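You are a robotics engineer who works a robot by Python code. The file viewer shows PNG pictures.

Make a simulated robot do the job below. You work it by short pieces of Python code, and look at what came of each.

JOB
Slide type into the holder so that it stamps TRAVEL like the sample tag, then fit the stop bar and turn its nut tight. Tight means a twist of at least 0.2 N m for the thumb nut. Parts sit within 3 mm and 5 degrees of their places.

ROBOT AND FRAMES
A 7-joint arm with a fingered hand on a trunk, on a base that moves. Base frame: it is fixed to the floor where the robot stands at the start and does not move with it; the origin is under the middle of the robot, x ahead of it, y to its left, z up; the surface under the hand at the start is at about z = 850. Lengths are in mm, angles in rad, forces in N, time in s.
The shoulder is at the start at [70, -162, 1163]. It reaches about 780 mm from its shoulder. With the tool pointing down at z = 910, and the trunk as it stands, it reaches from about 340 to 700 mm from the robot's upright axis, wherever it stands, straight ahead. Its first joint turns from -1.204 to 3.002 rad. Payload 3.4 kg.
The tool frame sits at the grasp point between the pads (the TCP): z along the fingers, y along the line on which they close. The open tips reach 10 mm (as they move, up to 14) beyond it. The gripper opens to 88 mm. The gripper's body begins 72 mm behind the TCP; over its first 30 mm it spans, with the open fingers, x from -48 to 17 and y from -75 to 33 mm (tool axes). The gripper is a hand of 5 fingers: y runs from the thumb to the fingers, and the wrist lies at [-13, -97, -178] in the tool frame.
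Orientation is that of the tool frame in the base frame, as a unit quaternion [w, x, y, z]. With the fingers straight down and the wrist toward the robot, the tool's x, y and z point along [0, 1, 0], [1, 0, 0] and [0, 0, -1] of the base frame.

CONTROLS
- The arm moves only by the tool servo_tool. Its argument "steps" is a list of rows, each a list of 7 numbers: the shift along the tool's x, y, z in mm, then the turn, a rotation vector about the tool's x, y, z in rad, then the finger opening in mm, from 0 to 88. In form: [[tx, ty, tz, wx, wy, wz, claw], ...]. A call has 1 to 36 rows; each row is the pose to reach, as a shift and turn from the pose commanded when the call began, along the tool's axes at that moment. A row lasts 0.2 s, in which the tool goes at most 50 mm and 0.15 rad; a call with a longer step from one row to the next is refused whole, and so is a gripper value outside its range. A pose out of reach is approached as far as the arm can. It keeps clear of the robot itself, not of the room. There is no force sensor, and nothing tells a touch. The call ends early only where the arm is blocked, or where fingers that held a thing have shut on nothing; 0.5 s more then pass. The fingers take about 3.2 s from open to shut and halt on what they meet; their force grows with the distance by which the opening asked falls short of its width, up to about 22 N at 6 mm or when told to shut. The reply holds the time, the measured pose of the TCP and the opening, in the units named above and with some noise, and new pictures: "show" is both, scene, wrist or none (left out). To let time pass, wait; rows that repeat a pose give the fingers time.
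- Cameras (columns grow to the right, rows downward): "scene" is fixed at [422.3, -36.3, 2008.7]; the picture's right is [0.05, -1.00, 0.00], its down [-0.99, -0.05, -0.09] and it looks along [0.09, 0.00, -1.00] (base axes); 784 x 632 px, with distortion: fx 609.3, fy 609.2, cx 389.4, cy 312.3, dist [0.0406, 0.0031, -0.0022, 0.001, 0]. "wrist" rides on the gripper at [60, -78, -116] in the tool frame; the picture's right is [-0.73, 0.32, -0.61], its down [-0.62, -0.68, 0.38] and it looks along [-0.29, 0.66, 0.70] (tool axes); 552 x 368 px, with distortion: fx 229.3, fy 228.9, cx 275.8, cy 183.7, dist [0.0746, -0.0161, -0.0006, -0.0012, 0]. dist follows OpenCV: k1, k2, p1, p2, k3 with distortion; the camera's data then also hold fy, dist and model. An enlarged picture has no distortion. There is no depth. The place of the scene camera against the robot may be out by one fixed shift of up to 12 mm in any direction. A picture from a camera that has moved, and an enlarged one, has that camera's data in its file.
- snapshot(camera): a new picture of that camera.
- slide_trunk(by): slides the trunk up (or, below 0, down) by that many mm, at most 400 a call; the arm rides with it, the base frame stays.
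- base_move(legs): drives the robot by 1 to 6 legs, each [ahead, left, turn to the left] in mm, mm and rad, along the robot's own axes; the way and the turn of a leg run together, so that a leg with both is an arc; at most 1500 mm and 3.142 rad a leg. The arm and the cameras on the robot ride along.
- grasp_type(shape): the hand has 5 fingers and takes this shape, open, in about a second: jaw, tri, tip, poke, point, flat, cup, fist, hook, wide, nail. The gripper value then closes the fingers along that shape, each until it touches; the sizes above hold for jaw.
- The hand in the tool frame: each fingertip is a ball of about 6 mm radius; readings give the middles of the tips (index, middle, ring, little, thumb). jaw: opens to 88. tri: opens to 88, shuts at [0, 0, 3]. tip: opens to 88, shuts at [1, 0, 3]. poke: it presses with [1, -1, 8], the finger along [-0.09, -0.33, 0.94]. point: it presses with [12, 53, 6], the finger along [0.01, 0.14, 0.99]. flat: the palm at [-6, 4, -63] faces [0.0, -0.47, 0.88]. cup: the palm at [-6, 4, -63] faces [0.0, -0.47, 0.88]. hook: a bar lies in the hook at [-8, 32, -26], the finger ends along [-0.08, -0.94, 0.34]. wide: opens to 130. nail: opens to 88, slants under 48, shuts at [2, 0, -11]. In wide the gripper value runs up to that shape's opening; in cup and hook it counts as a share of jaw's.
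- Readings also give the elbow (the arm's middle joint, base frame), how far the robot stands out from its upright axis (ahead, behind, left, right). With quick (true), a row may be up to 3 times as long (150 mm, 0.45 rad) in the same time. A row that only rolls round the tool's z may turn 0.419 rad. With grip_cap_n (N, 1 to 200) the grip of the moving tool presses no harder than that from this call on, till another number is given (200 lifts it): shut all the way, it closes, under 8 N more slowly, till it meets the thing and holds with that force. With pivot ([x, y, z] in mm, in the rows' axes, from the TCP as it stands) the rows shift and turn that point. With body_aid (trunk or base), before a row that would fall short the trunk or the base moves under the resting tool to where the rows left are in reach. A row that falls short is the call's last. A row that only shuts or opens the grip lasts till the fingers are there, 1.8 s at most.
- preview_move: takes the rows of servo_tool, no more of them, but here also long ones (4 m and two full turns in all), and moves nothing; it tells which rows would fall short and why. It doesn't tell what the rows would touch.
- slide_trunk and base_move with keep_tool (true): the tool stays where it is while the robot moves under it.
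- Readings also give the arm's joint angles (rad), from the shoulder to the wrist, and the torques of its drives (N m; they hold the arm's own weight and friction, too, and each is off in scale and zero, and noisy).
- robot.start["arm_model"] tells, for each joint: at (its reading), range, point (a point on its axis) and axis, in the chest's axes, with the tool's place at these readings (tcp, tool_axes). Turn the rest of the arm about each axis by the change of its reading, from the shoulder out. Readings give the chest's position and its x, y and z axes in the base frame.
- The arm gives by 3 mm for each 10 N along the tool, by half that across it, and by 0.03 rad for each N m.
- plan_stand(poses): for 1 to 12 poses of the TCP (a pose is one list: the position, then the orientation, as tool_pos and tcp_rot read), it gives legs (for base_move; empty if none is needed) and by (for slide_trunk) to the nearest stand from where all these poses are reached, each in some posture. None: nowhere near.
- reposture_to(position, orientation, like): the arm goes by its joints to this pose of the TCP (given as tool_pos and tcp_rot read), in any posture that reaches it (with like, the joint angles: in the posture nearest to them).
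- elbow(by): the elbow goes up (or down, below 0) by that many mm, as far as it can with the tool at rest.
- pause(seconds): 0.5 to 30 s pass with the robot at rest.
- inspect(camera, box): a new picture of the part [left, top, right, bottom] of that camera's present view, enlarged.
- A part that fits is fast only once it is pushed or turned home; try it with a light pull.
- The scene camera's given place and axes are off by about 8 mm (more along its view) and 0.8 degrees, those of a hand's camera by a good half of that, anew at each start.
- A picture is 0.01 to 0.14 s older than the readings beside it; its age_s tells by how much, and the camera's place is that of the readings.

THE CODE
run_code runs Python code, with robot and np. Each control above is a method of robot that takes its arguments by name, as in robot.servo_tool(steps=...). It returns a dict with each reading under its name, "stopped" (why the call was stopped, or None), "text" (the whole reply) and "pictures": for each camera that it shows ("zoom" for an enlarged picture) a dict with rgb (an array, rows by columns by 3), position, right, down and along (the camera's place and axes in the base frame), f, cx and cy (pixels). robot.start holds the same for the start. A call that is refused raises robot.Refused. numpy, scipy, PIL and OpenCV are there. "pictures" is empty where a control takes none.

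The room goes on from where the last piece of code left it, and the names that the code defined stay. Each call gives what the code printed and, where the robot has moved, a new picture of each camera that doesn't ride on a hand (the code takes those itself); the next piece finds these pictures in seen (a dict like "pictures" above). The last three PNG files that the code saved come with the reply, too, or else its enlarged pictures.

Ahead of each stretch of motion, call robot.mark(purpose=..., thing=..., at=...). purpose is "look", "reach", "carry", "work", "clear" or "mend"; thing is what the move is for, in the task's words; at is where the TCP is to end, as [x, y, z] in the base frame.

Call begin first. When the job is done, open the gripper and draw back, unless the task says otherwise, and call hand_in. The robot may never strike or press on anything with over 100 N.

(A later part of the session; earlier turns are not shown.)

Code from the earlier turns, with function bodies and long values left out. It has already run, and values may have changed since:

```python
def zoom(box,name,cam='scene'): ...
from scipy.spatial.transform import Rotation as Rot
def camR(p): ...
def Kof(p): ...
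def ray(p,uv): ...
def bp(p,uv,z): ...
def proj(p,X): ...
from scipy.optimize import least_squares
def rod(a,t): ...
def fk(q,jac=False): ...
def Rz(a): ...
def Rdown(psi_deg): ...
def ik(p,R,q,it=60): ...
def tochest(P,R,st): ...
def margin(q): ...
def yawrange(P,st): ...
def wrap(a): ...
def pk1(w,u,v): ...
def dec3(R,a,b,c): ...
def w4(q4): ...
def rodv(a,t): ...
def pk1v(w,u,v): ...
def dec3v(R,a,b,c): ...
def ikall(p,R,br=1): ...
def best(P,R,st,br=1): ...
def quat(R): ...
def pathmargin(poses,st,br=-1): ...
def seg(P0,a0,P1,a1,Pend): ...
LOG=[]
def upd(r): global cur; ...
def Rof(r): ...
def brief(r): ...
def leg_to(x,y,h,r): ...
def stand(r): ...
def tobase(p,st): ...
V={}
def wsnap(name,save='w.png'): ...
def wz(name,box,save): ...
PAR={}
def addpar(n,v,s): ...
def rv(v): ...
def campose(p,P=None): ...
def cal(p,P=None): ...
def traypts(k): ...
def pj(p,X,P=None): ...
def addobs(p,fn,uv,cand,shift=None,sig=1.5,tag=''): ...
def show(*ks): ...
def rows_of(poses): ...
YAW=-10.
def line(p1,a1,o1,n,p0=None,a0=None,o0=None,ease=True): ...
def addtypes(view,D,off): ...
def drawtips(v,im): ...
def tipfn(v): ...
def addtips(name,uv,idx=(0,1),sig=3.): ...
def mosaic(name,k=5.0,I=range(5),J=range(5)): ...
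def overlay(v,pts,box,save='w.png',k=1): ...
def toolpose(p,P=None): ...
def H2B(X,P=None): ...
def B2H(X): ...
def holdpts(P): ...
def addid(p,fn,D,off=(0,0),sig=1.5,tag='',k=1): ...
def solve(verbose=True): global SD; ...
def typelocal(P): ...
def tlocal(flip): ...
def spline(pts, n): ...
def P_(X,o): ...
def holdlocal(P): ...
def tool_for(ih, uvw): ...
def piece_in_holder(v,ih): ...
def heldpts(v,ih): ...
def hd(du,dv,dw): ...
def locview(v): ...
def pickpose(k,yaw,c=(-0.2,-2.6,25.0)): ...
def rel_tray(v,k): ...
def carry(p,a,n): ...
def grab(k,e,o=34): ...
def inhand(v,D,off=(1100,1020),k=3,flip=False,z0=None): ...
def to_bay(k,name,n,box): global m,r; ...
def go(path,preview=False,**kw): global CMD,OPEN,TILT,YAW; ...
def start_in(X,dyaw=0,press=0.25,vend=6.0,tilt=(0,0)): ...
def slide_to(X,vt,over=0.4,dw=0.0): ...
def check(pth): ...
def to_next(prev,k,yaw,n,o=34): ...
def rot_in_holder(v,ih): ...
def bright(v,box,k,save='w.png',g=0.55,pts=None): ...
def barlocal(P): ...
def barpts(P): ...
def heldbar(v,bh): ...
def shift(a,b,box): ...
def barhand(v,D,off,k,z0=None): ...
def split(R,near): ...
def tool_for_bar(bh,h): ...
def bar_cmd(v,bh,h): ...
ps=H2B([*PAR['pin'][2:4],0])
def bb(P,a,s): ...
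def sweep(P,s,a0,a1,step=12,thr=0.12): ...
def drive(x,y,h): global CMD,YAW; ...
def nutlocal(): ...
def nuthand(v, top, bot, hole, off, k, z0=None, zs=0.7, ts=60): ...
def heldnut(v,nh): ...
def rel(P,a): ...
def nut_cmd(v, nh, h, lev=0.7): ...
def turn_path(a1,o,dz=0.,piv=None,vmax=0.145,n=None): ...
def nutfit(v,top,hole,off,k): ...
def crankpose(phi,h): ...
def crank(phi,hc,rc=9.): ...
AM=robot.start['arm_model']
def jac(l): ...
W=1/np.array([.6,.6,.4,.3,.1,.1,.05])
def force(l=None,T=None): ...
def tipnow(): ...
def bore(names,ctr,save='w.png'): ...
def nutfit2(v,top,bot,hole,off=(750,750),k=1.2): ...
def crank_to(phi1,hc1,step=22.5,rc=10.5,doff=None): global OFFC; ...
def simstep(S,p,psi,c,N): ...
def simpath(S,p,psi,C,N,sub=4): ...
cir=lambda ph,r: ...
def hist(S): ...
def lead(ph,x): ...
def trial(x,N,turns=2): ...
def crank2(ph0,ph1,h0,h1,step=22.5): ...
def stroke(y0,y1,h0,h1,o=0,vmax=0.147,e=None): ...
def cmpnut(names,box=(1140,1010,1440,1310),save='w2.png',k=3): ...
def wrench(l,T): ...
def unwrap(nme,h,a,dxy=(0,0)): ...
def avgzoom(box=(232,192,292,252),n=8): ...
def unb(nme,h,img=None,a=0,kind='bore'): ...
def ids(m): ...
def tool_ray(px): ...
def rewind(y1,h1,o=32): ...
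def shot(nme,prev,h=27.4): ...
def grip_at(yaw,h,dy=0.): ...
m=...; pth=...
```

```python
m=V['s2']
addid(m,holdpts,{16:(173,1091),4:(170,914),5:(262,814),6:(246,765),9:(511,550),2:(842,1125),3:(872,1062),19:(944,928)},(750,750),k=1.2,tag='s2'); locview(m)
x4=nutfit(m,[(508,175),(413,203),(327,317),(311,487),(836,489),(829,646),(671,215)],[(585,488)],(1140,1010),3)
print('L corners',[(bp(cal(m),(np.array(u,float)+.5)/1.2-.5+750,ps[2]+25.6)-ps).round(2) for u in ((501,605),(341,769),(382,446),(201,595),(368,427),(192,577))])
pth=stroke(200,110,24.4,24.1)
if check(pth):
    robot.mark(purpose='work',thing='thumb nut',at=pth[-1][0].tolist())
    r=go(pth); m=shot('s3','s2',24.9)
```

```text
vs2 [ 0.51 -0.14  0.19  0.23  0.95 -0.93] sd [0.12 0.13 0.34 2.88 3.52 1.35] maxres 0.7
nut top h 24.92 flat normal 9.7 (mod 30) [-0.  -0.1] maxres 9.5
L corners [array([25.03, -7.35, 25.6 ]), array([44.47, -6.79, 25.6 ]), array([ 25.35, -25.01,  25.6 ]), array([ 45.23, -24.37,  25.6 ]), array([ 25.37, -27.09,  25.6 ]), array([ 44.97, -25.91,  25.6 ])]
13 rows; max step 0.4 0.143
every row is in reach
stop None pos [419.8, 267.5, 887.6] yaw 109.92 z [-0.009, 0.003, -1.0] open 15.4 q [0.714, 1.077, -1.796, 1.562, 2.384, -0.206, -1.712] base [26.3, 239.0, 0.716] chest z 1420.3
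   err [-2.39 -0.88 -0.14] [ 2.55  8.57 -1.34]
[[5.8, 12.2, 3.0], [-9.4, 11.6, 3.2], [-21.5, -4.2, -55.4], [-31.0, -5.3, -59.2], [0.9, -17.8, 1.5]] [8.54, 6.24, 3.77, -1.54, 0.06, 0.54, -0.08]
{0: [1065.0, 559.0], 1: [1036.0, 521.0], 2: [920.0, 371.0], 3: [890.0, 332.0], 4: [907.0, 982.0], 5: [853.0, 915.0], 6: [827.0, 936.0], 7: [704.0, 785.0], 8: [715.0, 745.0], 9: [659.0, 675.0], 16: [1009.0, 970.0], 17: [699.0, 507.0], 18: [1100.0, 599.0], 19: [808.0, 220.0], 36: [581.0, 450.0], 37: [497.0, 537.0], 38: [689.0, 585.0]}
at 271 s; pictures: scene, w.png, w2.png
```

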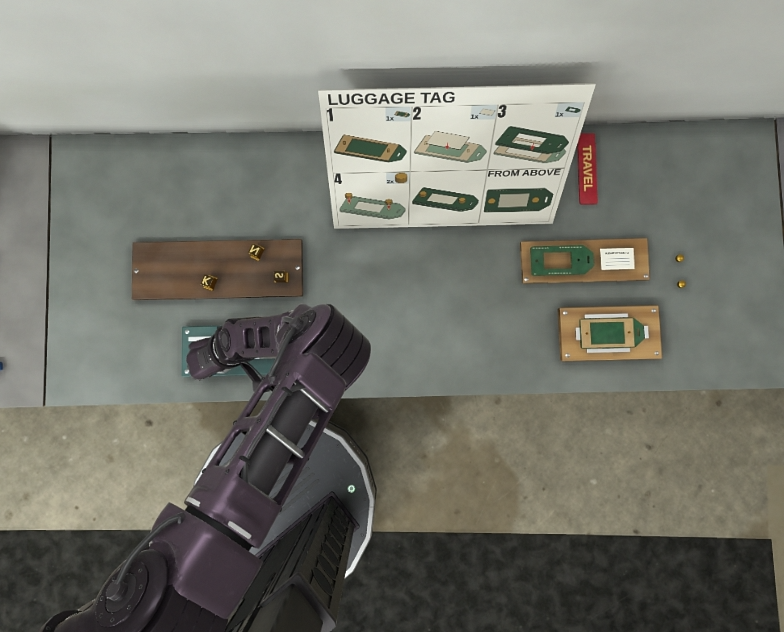

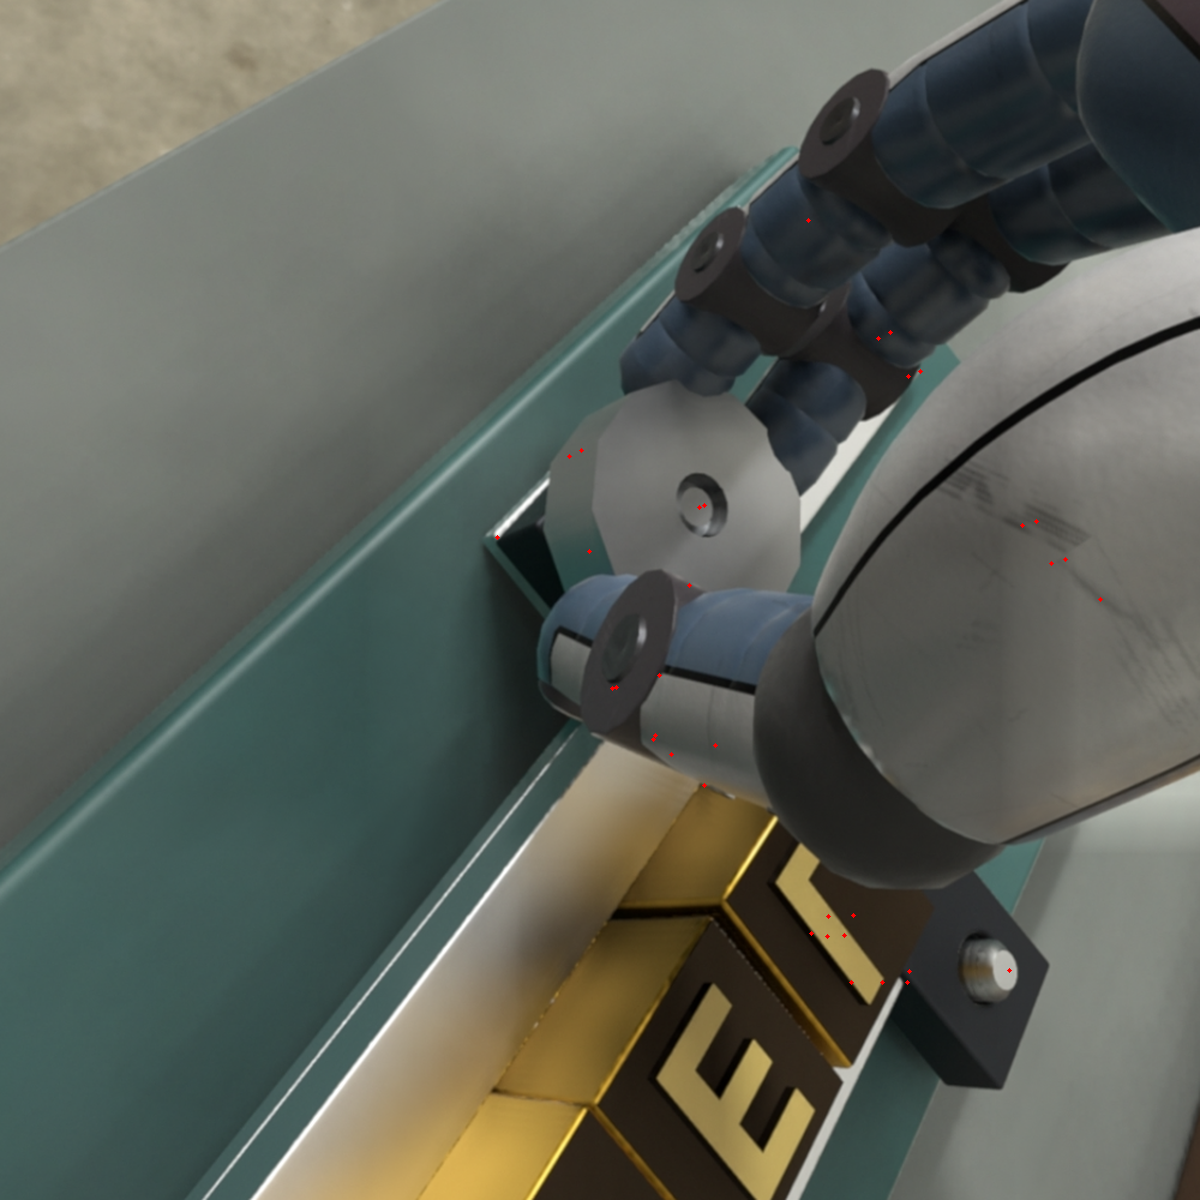

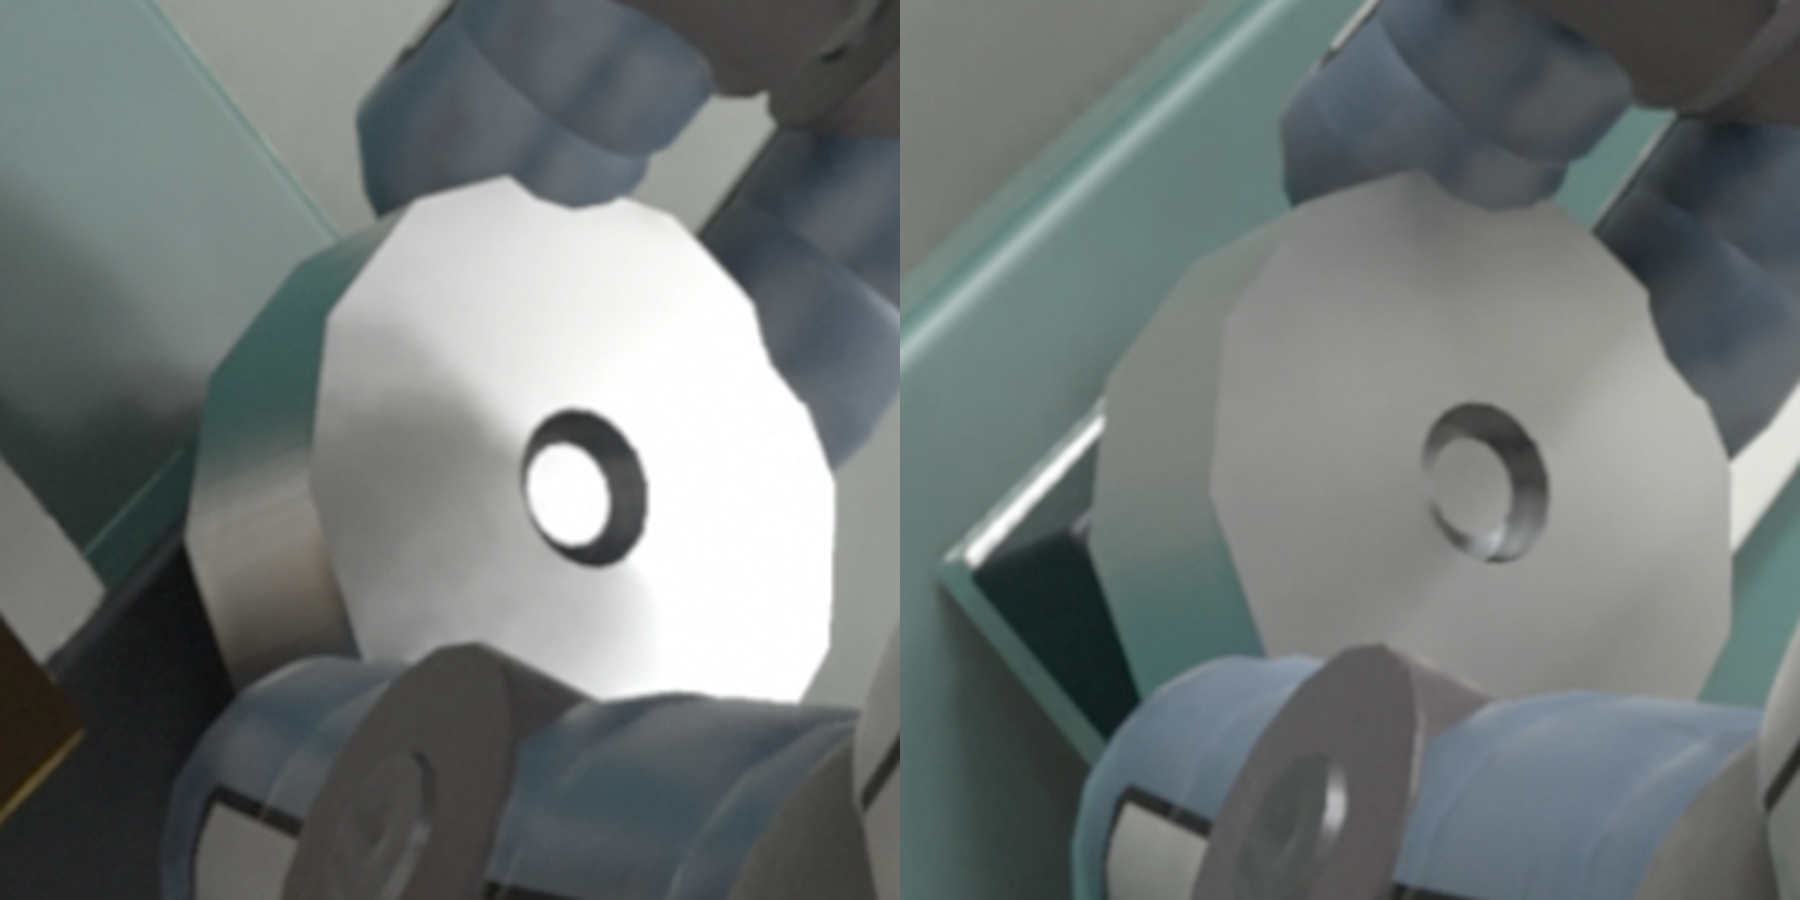

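```python
pth=stroke(110,37,24.0,23.5)
if check(pth):
    robot.mark(purpose='work',thing='thumb nut',at=pth[-1][0].tolist())
    r=go(pth); m=shot('s4','s3',24.7)
```

```text
11 rows; max step 0.3 0.142
every row is in reach
stop None pos [425.4, 265.7, 887.4] yaw 36.77 z [-0.002, -0.004, -1.0] open 14.6 q [0.489, 1.03, -1.693, 1.855, 2.815, 0.922, -1.234] base [26.4, 239.0, 0.716] chest z 1420.6
   err [ 1.25 -1.77  0.26] [-3.58  1.78 -4.06]
[[8.0, 12.2, 3.3], [-5.3, 12.2, 1.9], [-21.5, -4.2, -55.4], [-31.0, -5.3, -59.2], [-1.0, -18.5, 2.7]] [6.18, 2.08, 2.63, 2.78, -0.45, -0.96, 0.2]
{2: [469.0, 24.0], 3: [421.0, 32.0], 4: [929.0, 421.0], 5: [887.0, 447.0], 6: [893.0, 479.0], 7: [790.0, 545.0], 8: [767.0, 519.0], 9: [711.0, 553.0], 16: [955.0, 338.0], 17: [666.0, 500.0], 19: [257.0, 41.0], 36: [466.0, 508.0], 37: [525.0, 643.0], 38: [605.0, 441.0]}
at 273 s; pictures: scene, w.png, w2.png
```

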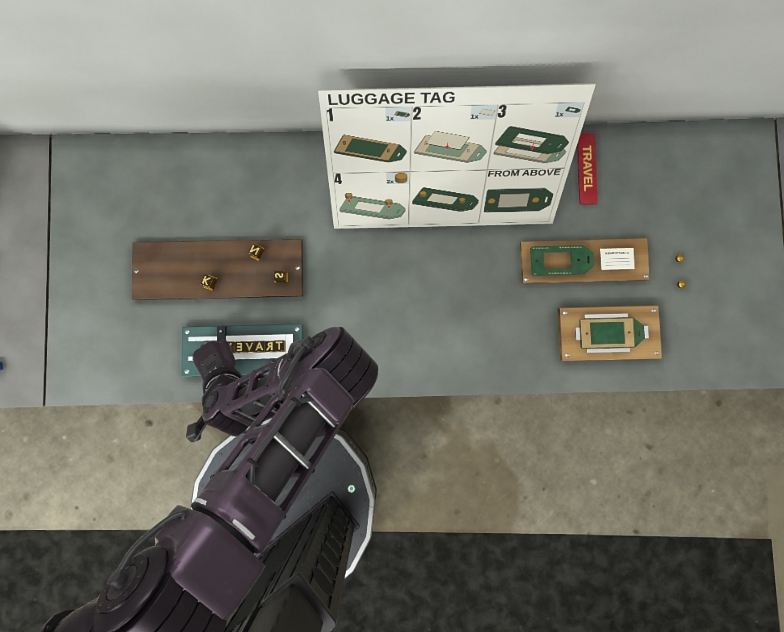

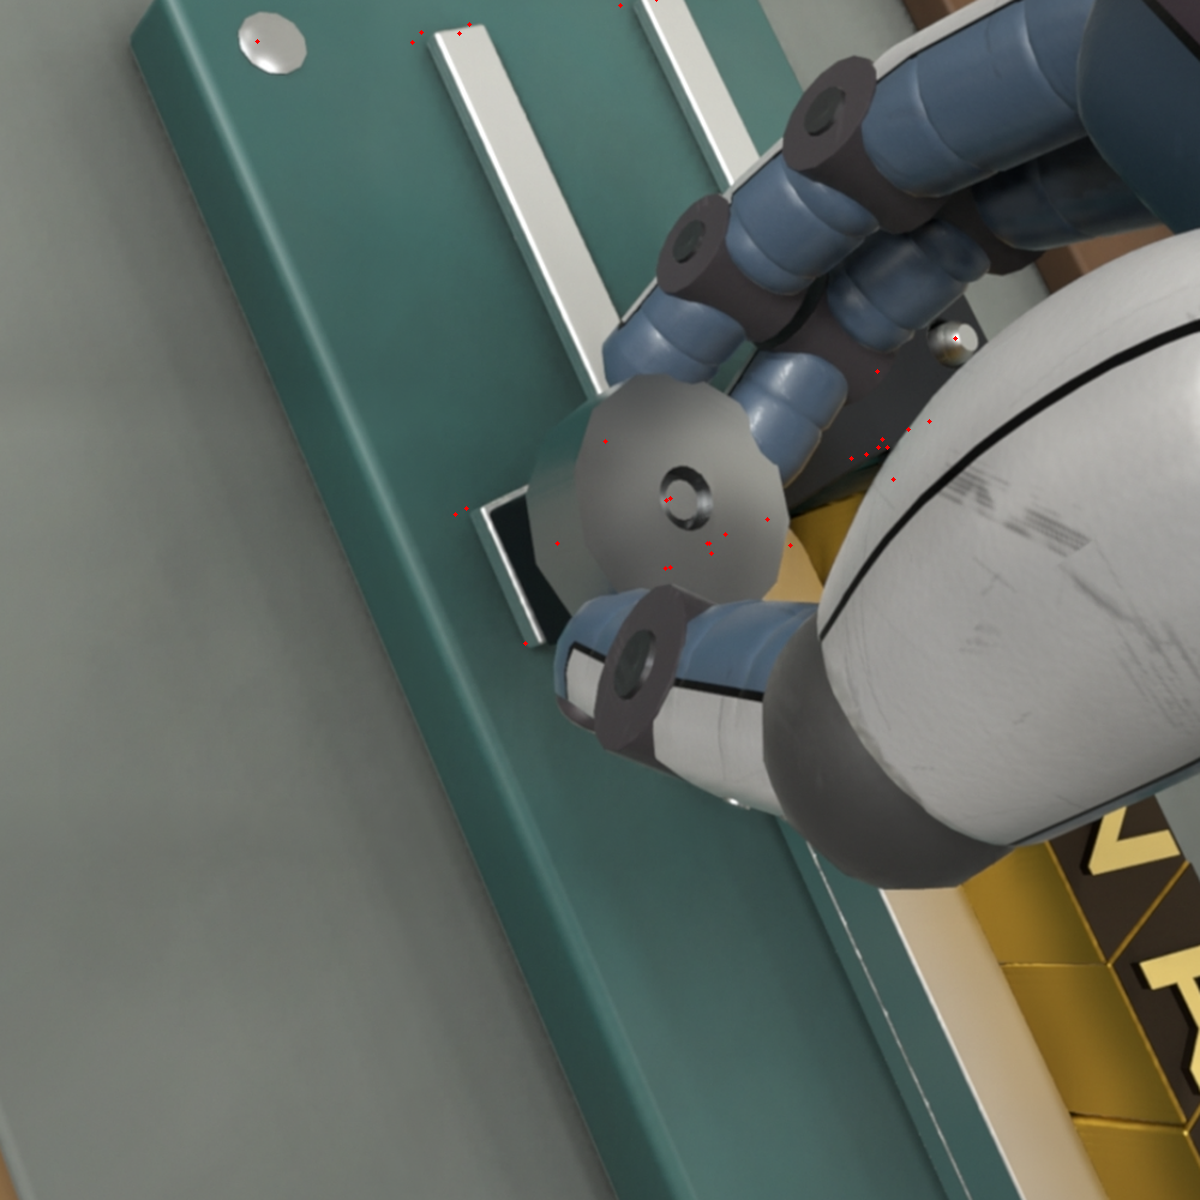

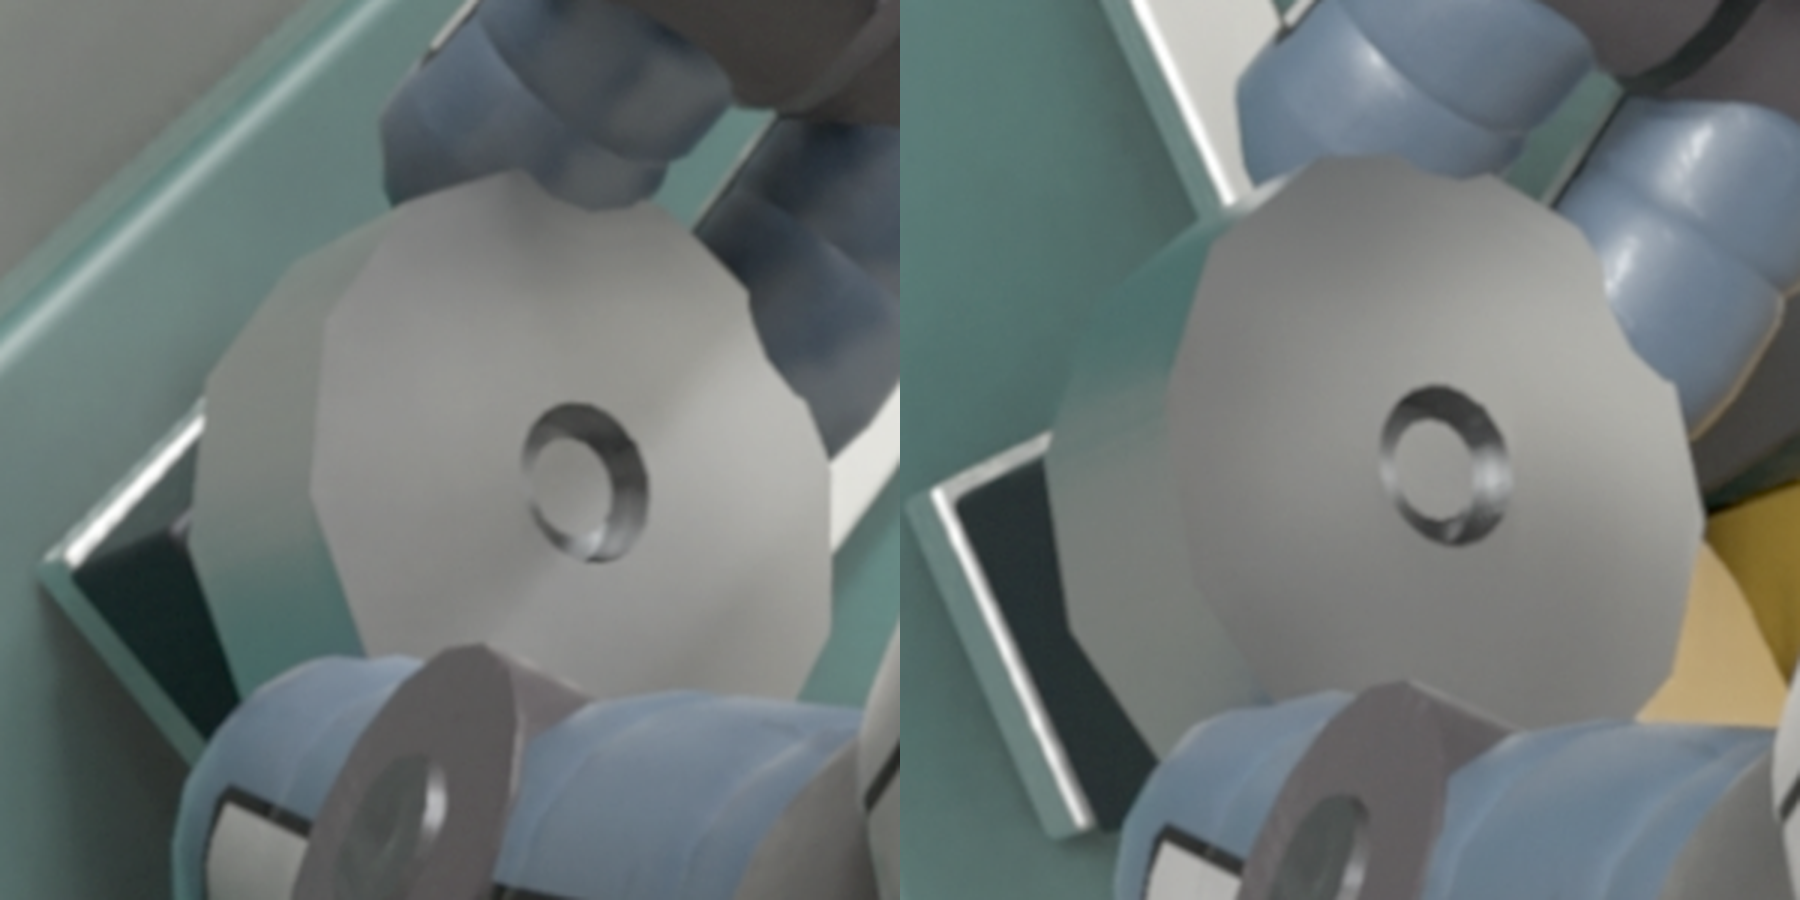

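```python
m=V['s4']
addid(m,holdpts,{19:(272,43),2:(483,24),3:(436,33),36:(482,508),37:(542,643)},(750,750),k=1.2,tag='s4'); locview(m)
x5=nutfit(m,[(425,159),(315,237),(268,390),(291,569),(803,529),(773,680)],[(545,465)],(1140,1010),3)
pth=rewind(292,23.3,HT=41.5)
if check(pth):
    robot.mark(purpose='reach',thing='thumb nut',at=pth[-1][0].tolist())
    r=go(pth); m=shot('t1','s4',24.6); overlay(m,holdpts(PAR),(750,750,1750,1750),'w0.png',1.2)
    if not r['stopped'] and 11<r['opening']<21:
        pth=stroke(292,247,23.3,23.2)
        if check(pth):
            robot.mark(purpose='work',thing='thumb nut',at=pth[-1][0].tolist())
            r=go(pth); m=shot('t2','t1',24.5)
```

```text
vs4 [-1.39  0.65 -0.73  0.11  0.98  0.1 ] sd [0.28 0.14 0.42 3.51 3.93 2.72] maxres 0.5
nut top h 24.69 flat normal 14.2 (mod 30) [0.03 0.08] maxres 1.8
20 rows; max step 6.4 0.38
every row is in reach
stop None pos [422.5, 263.6, 886.9] yaw -68.10 z [-0.004, 0.001, -1.0] open 15.5 q [1.129, 0.494, -2.372, 1.599, 1.117, -1.297, -2.892] base [26.3, 239.0, 0.716] chest z 1422.1
   err [ 0.2  -0.37 -0.04] [ 1.2   4.31 -1.73]
[[8.8, 10.5, 3.5], [-6.2, 11.2, 3.1], [-20.7, -5.2, -50.7], [-30.0, -7.3, -55.8], [-1.0, -18.5, 2.7]] [12.1, 0.46, 3.08, -1.02, -0.13, -0.56, 0.09]
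{4: [361.0, 80.0], 5: [414.0, 152.0], 6: [447.0, 148.0], 7: [558.0, 299.0], 8: [544.0, 327.0], 9: [596.0, 397.0], 13: [987.0, 38.0], 15: [1018.0, 10.0], 16: [271.0, 30.0], 17: [680.0, 506.0], 19: [99.0, 1160.0], 36: [573.0, 657.0], 37: [655.0, 565.0], 38: [460.0, 507.0]}
8 rows; max step 0.3 0.131
every row is in reach
stop None pos [417.9, 264.8, 887.6] yaw -112.84 z [-0.009, 0.004, -1.0] open 13.1 q [1.068, 0.586, -2.155, 1.384, 1.557, -1.248, -2.707] base [26.2, 239.1, 0.716] chest z 1420.3
   err [-2.92  0.89  0.76] [3.95 9.4  2.71]
[[0.4, 11.7, 3.6], [-7.8, 9.2, 2.2], [-22.1, -3.5, -55.1], [-30.7, -4.5, -58.6], [-4.2, -17.3, 1.5]] [14.23, 3.09, 2.7, -2.65, -0.73, -0.99, 0.5]
{4: [68.0, 333.0], 5: [179.0, 354.0], 6: [202.0, 318.0], 7: [408.0, 362.0], 8: [419.0, 401.0], 9: [502.0, 418.0], 17: [664.0, 488.0], 36: [618.0, 611.0], 37: [619.0, 475.0], 38: [454.0, 592.0]}
at 282 s; pictures: scene, w0.png, w.png, w2.png
```

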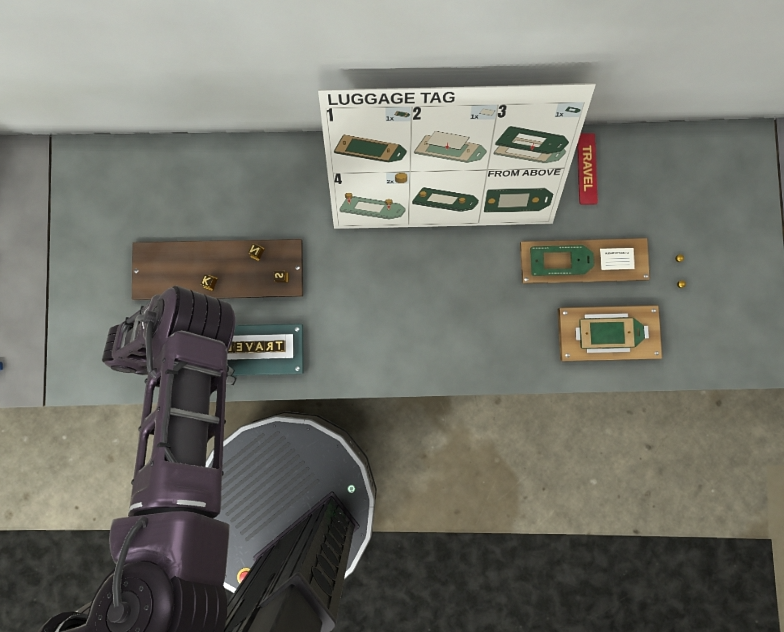

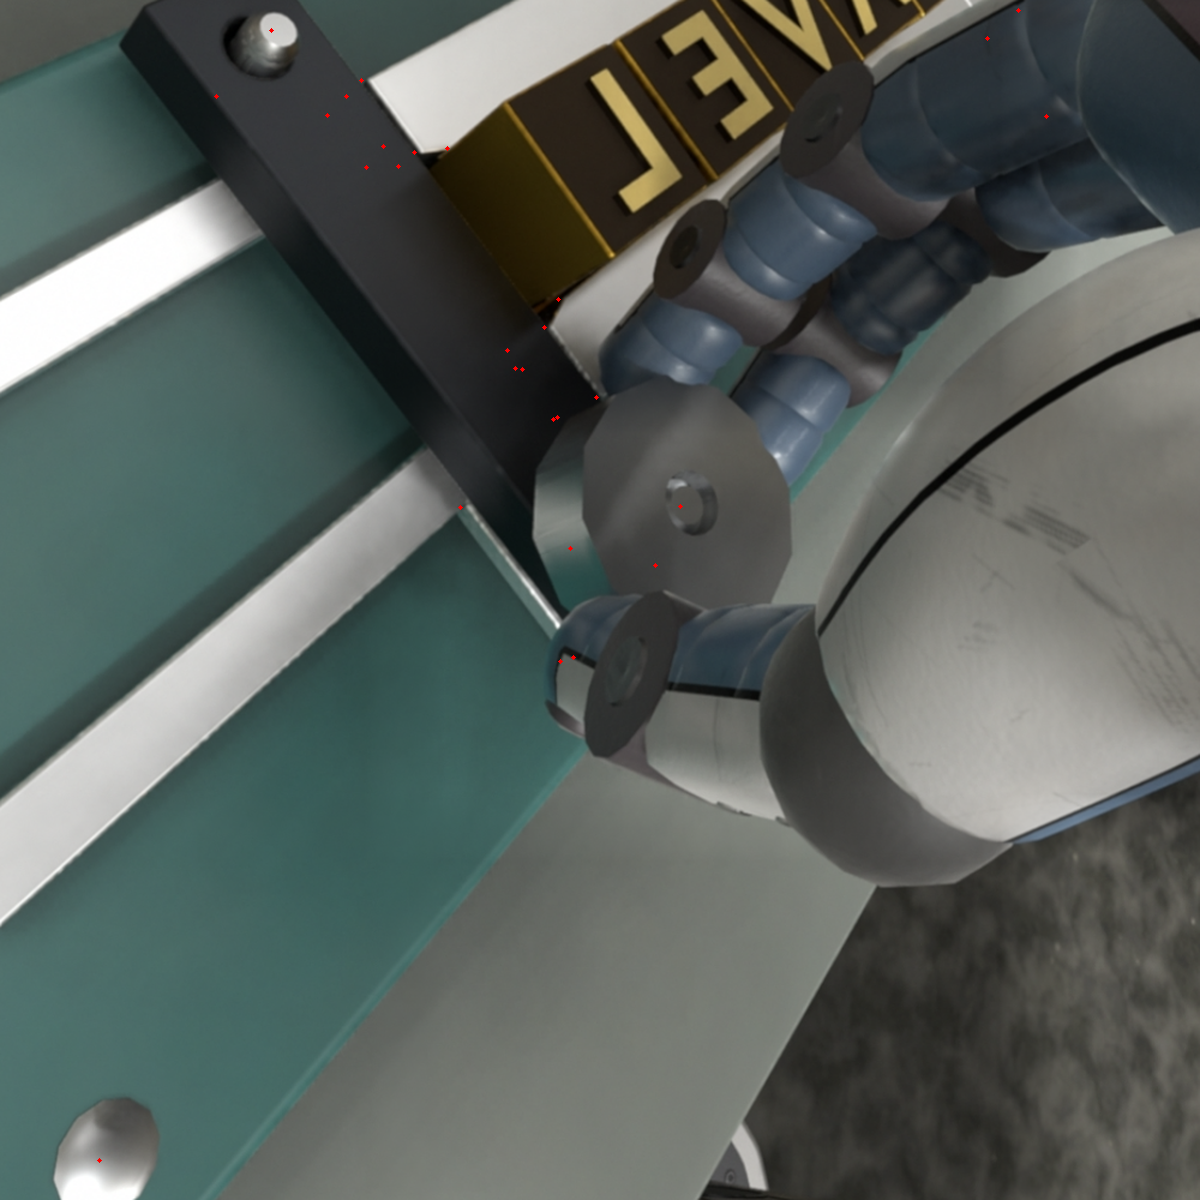

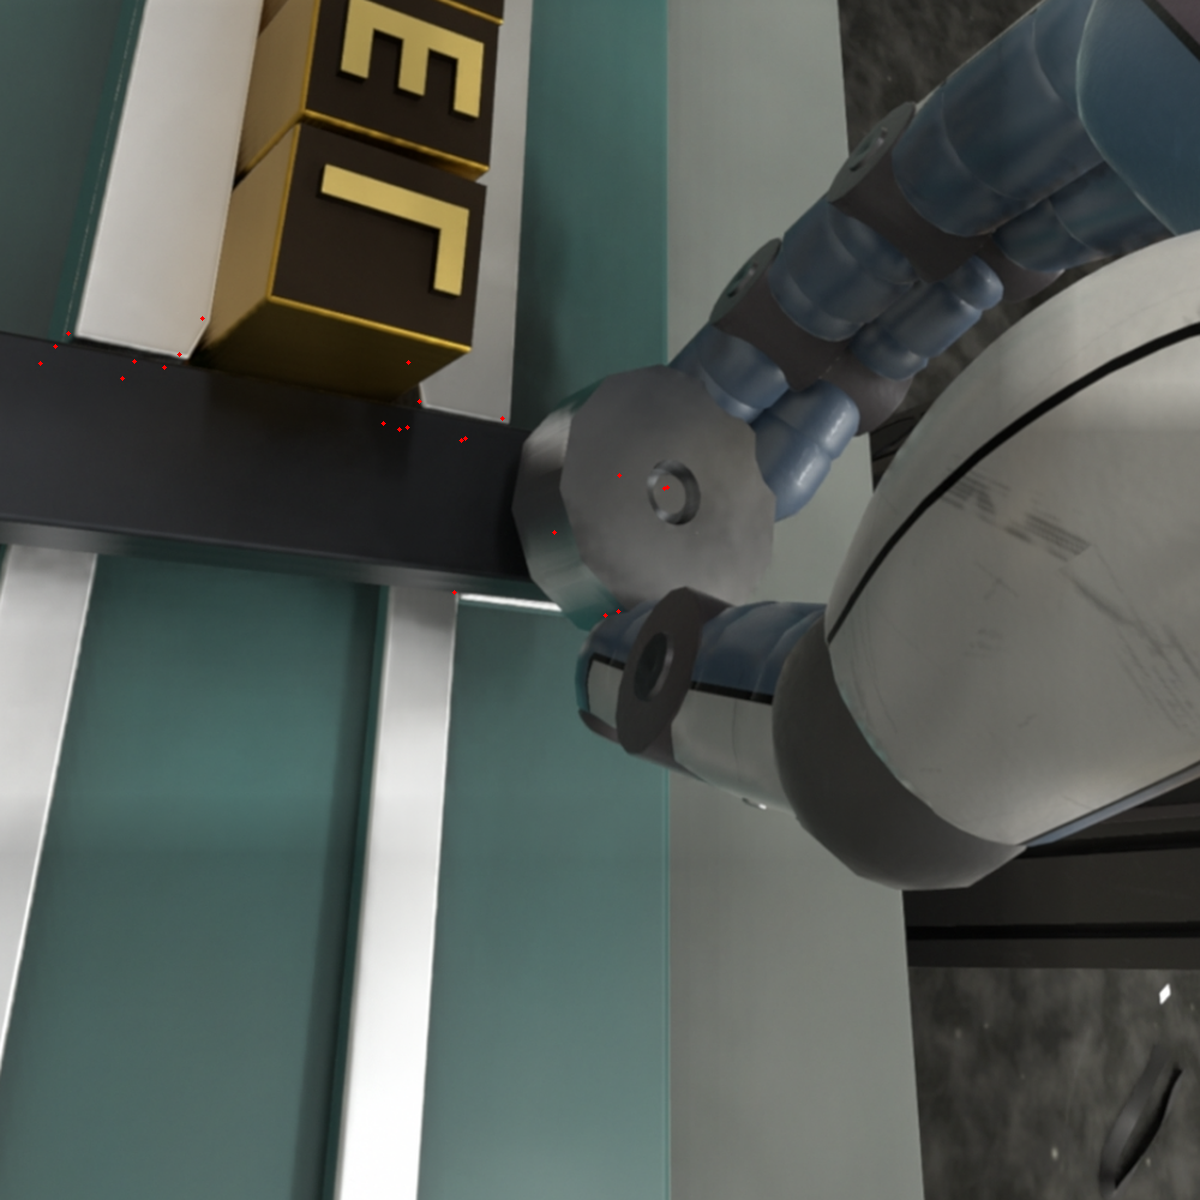

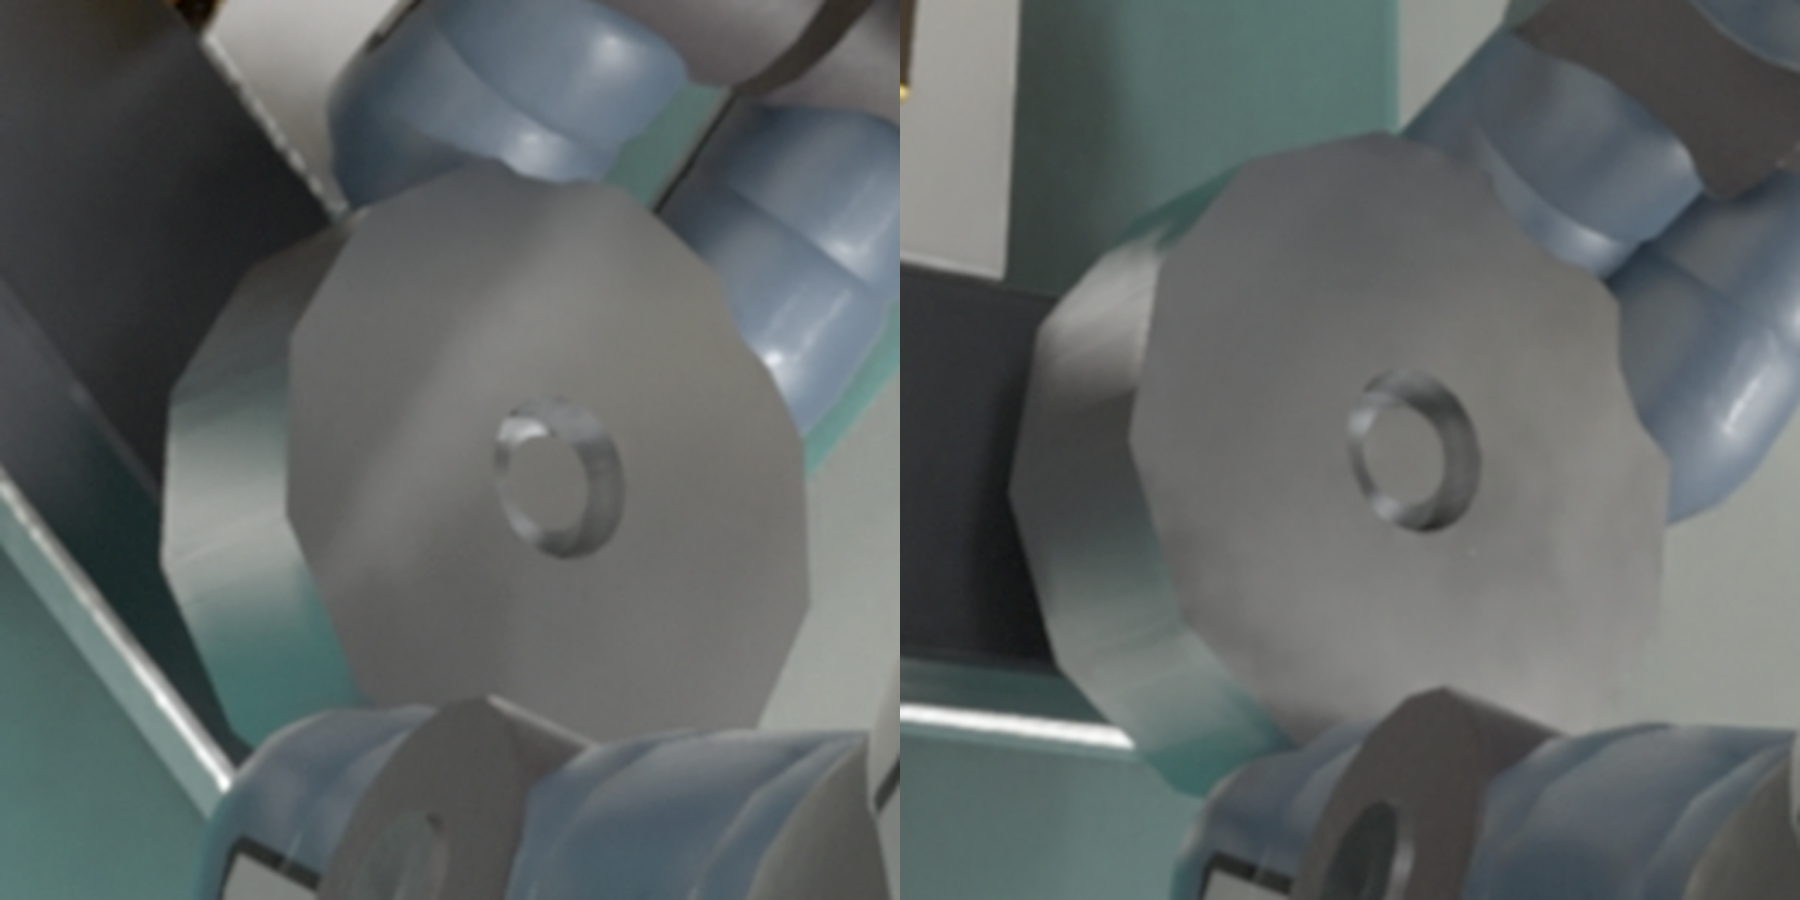

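```python
m=V['t1']
addid(m,holdpts,{16:(278,31),4:(367,82),5:(420,154),8:(549,328),38:(467,505)},(750,750),k=1.2,tag='t1'); locview(m)
xa=nutfit(m,[(291,342),(287,510),(358,212),(809,604),(804,440)],[(560,477)],(1140,1010),3)
m=V['t2']
addid(m,holdpts,{4:(76,338),5:(189,360),6:(210,322),8:(425,405),9:(509,422),38:(459,595)},(750,750),k=1.2,tag='t2'); locview(m)
xb=nutfit(m,[(261,265),(230,437),(281,614),(352,160),(478,131),(770,464)],[(514,451)],(1140,1010),3)
def gravreg(l):
    q=np.array(l['joint angles']); R=np.eye(3); t=np.zeros(3); A=[];Pp=[];Rs=[]
    for i in range(7):
        a=np.array(AM['axis'][i]); p=np.array(AM['point'][i])
        A.append(R@a); Pp.append(R@p+t)
        Ri=Rot.from_rotvec(a/np.linalg.norm(a)*(q[i]-AM['at'][i])).as_matrix()
        t=R@(p-Ri@p)+t; R=R@Ri; Rs.append(R)
    g=np.array(l['chest axes'])@[0,0,9.81]; Y=np.zeros((7,35))
    for j in range(7):
        for i in range(j,7):
            Y[j,4*i]=A[j]@np.cross((Pp[i]-Pp[j])/1000,g)
            for k in range(3): Y[j,4*i+1+k]=A[j]@np.cross(Rs[i][:,k],g)*.1
        Y[j,28+j]=1
    return Y
LL=[l for l in LOG if 'joint torques' in l and l['time']<183]
Y=np.array([gravreg(l) for l in LL]); T=np.array([l['joint torques'] for l in LL])
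def gres(x): return np.r_[(((Y@x[:35])*(1+x[35:])-T)*W).ravel(),x[:35]*.3,x[35:]/.08]
GS=least_squares(gres,np.zeros(42),loss='soft_l1').x
res=(Y@GS[:35])*(1+GS[35:])-T; SD=1.48*np.median(abs(res),0); print(len(LL),'sd',SD,'scale',GS[35:])
def twist(l):
    J=jac(l); dt=(np.array(l['joint torques'])/(1+GS[35:])-gravreg(l)@GS[:35])
    dp=(ps+[0,0,21]-np.array(l['tool_pos']))/1000
    Jv=J[:,:3]+np.cross(J[:,3:],dp)
    A=np.c_[Jv,J[:,3:]]/SD[:,None]; A=np.vstack([A,[0,0,0,1/.06,0,0],[0,0,0,0,1/.06,0]])
    s=np.linalg.lstsq(A,np.r_[dt/SD,0,0],rcond=None)[0]; sd=np.sqrt(np.diag(np.linalg.inv(A.T@A)))
    return s,sd
for l in LOG:
    if l['time']>200:
        s,sd=twist(l); R=Rot.from_quat(np.roll(l['tcp_rot'],-1)).as_matrix()
        print(l['time'],'yaw %.0f'%(np.degrees(np.arctan2(R[1,1],R[0,1]))%360),'F',s[:3].round(1),'Mz %.2f +- %.2f'%(s[5],sd[5]),[l['fingertips'][i][0] for i in(0,1,4)])
```

```text
vt1 [ 0.38  0.81  0.24 -0.08 -0.7  -0.32] sd [0.12 0.34 0.46 3.95 3.68 3.25] maxres 0.6
nut top h 24.95 flat normal 17.8 (mod 30) [ 0.04 -0.01] maxres 2.8
vt2 [ 0.9  -0.15  0.26  0.54  0.54 -0.07] sd [0.17 0.22 0.46 3.96 3.81 2.99] maxres 1.0
nut top h 24.45 flat normal 24.6 (mod 30) [-0.05  0.09] maxres 1.6
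72 sd [0.57 0.5  0.31 0.36 0.07 0.08 0.04] scale [ 0.03 -0.01  0.01  0.01 -0.06  0.01 -0.  ]
200.6 yaw 285 F [-0.2  0.2 -0.4] Mz 0.02 +- 0.05 [6.6, -7.0, 0.1]
203.3 yaw 285 F [ 0.8 -0.2  2.1] Mz 0.02 +- 0.05 [8.3, -7.2, 0.8]
206.0 yaw 207 F [ 1.  -1.6 -4.2] Mz -0.09 +- 0.05 [8.3, -5.9, -2.1]
207.1 yaw 193 F [ 1.3 -3.5 -3.1] Mz -0.04 +- 0.05 [8.0, -5.9, 0.4]
211.7 yaw 35 F [ 0.9 -2.   1.8] Mz 0.01 +- 0.05 [5.1, -9.4, -1.8]
218.8 yaw 293 F [ 1.5 -0.   0.4] Mz -0.02 +- 0.05 [7.1, -9.8, -0.6]
222.1 yaw 195 F [ 1.4 -2.1  1.7] Mz -0.03 +- 0.05 [4.5, -9.7, -1.0]
227.9 yaw 25 F [ 4.5 -2.5  0.4] Mz -0.06 +- 0.06 [7.6, -8.8, -3.1]
234.5 yaw 290 F [-1.7  0.5  0.3] Mz -0.02 +- 0.05 [7.7, -8.6, 0.4]
237.8 yaw 195 F [ 2.5  0.5 -1.5] Mz 0.03 +- 0.05 [10.2, -7.6, -0.6]
239.1 yaw 181 F [ 1.  -2.4 -1.2] Mz -0.00 +- 0.05 [11.1, -8.9, 0.1]
243.4 yaw 37 F [ 3.7 -4.6  1.3] Mz -0.05 +- 0.05 [7.3, -9.9, -2.2]
249.9 yaw 292 F [0.8 1.1 1.3] Mz -0.01 +- 0.05 [6.6, -6.5, 0.5]
252.8 yaw 200 F [ 3.5 -1.5 -3.2] Mz -0.03 +- 0.05 [7.5, -5.4, 0.8]
255.6 yaw 110 F [ 1.2 -0.6 -1.8] Mz -0.02 +- 0.05 [8.3, -9.2, 0.8]
258.1 yaw 37 F [1.7 1.4 1.1] Mz -0.05 +- 0.05 [8.3, -7.0, 0.8]
264.6 yaw 292 F [-1.5 -0.7  0.2] Mz -0.02 +- 0.05 [7.3, -7.2, 1.7]
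267.7 yaw 200 F [ 1.3 -2.3 -1.1] Mz 0.05 +- 0.05 [7.3, -8.2, 0.9]
270.8 yaw 110 F [ 3.6 -1.   1.1] Mz 0.04 +- 0.05 [5.8, -9.4, 0.9]
273.4 yaw 37 F [-3.2  4.  -0.1] Mz 0.09 +- 0.05 [8.0, -5.3, -1.0]
279.8 yaw 292 F [1.1 1.3 1.7] Mz 0.02 +- 0.05 [8.8, -6.2, -1.0]
281.7 yaw 247 F [ 6.7 -1.1  3.2] Mz -0.21 +- 0.05 [0.4, -7.8, -4.2]
at 282 s; pictures: none, as the robot has not moved
```

```python
def tight(y1,h,dx0,dx1,vmax=.08):
    p=stroke(YAW,y1,h,h,vmax=vmax); y0=YAW
    return [(a+Rdown(y)[:,0]*(dx0+(dx1-dx0)*(y-y0)/(y1-y0)),y,o) for a,y,o in p]
pth=tight(233,23.0,0,2.)
robot.mark(purpose='work',thing='thumb nut',at=pth[-1][0].tolist())
r=go(pth); m=shot('t3','t2',24.5); print(twist(LOG[-1]))
```

```text
stop None pos [416.2, 266.2, 886.6] yaw -127.09 z [-0.006, 0.002, -1.0] open 10.0 q [1.033, 0.625, -2.079, 1.321, 1.669, -1.23, -2.634] base [26.2, 239.1, 0.717] chest z 1420.4
   err [-5.87  3.31 -0.04] [ 1.9   5.69 -1.52]
[[13.5, 10.2, 4.0], [-8.9, 7.5, 2.1], [-22.1, -3.5, -55.1], [-30.7, -4.5, -58.6], [-7.7, -14.9, 1.6]] [12.96, 7.05, 0.69, -4.95, -1.9, -1.45, 0.63]
{4: [27.0, 481.0], 5: [148.0, 470.0], 6: [161.0, 425.0], 7: [379.0, 409.0], 8: [399.0, 447.0], 9: [485.0, 439.0], 17: [663.0, 481.0], 19: [728.0, 1174.0], 36: [630.0, 585.0], 37: [602.0, 451.0], 38: [471.0, 615.0]}
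(array([12.02, -6.92, -0.49, -0.  , -0.02, -0.12]), array([0.46, 0.46, 0.95, 0.06, 0.06, 0.05]))
at 283 s; pictures: scene, w.png, w2.png
```

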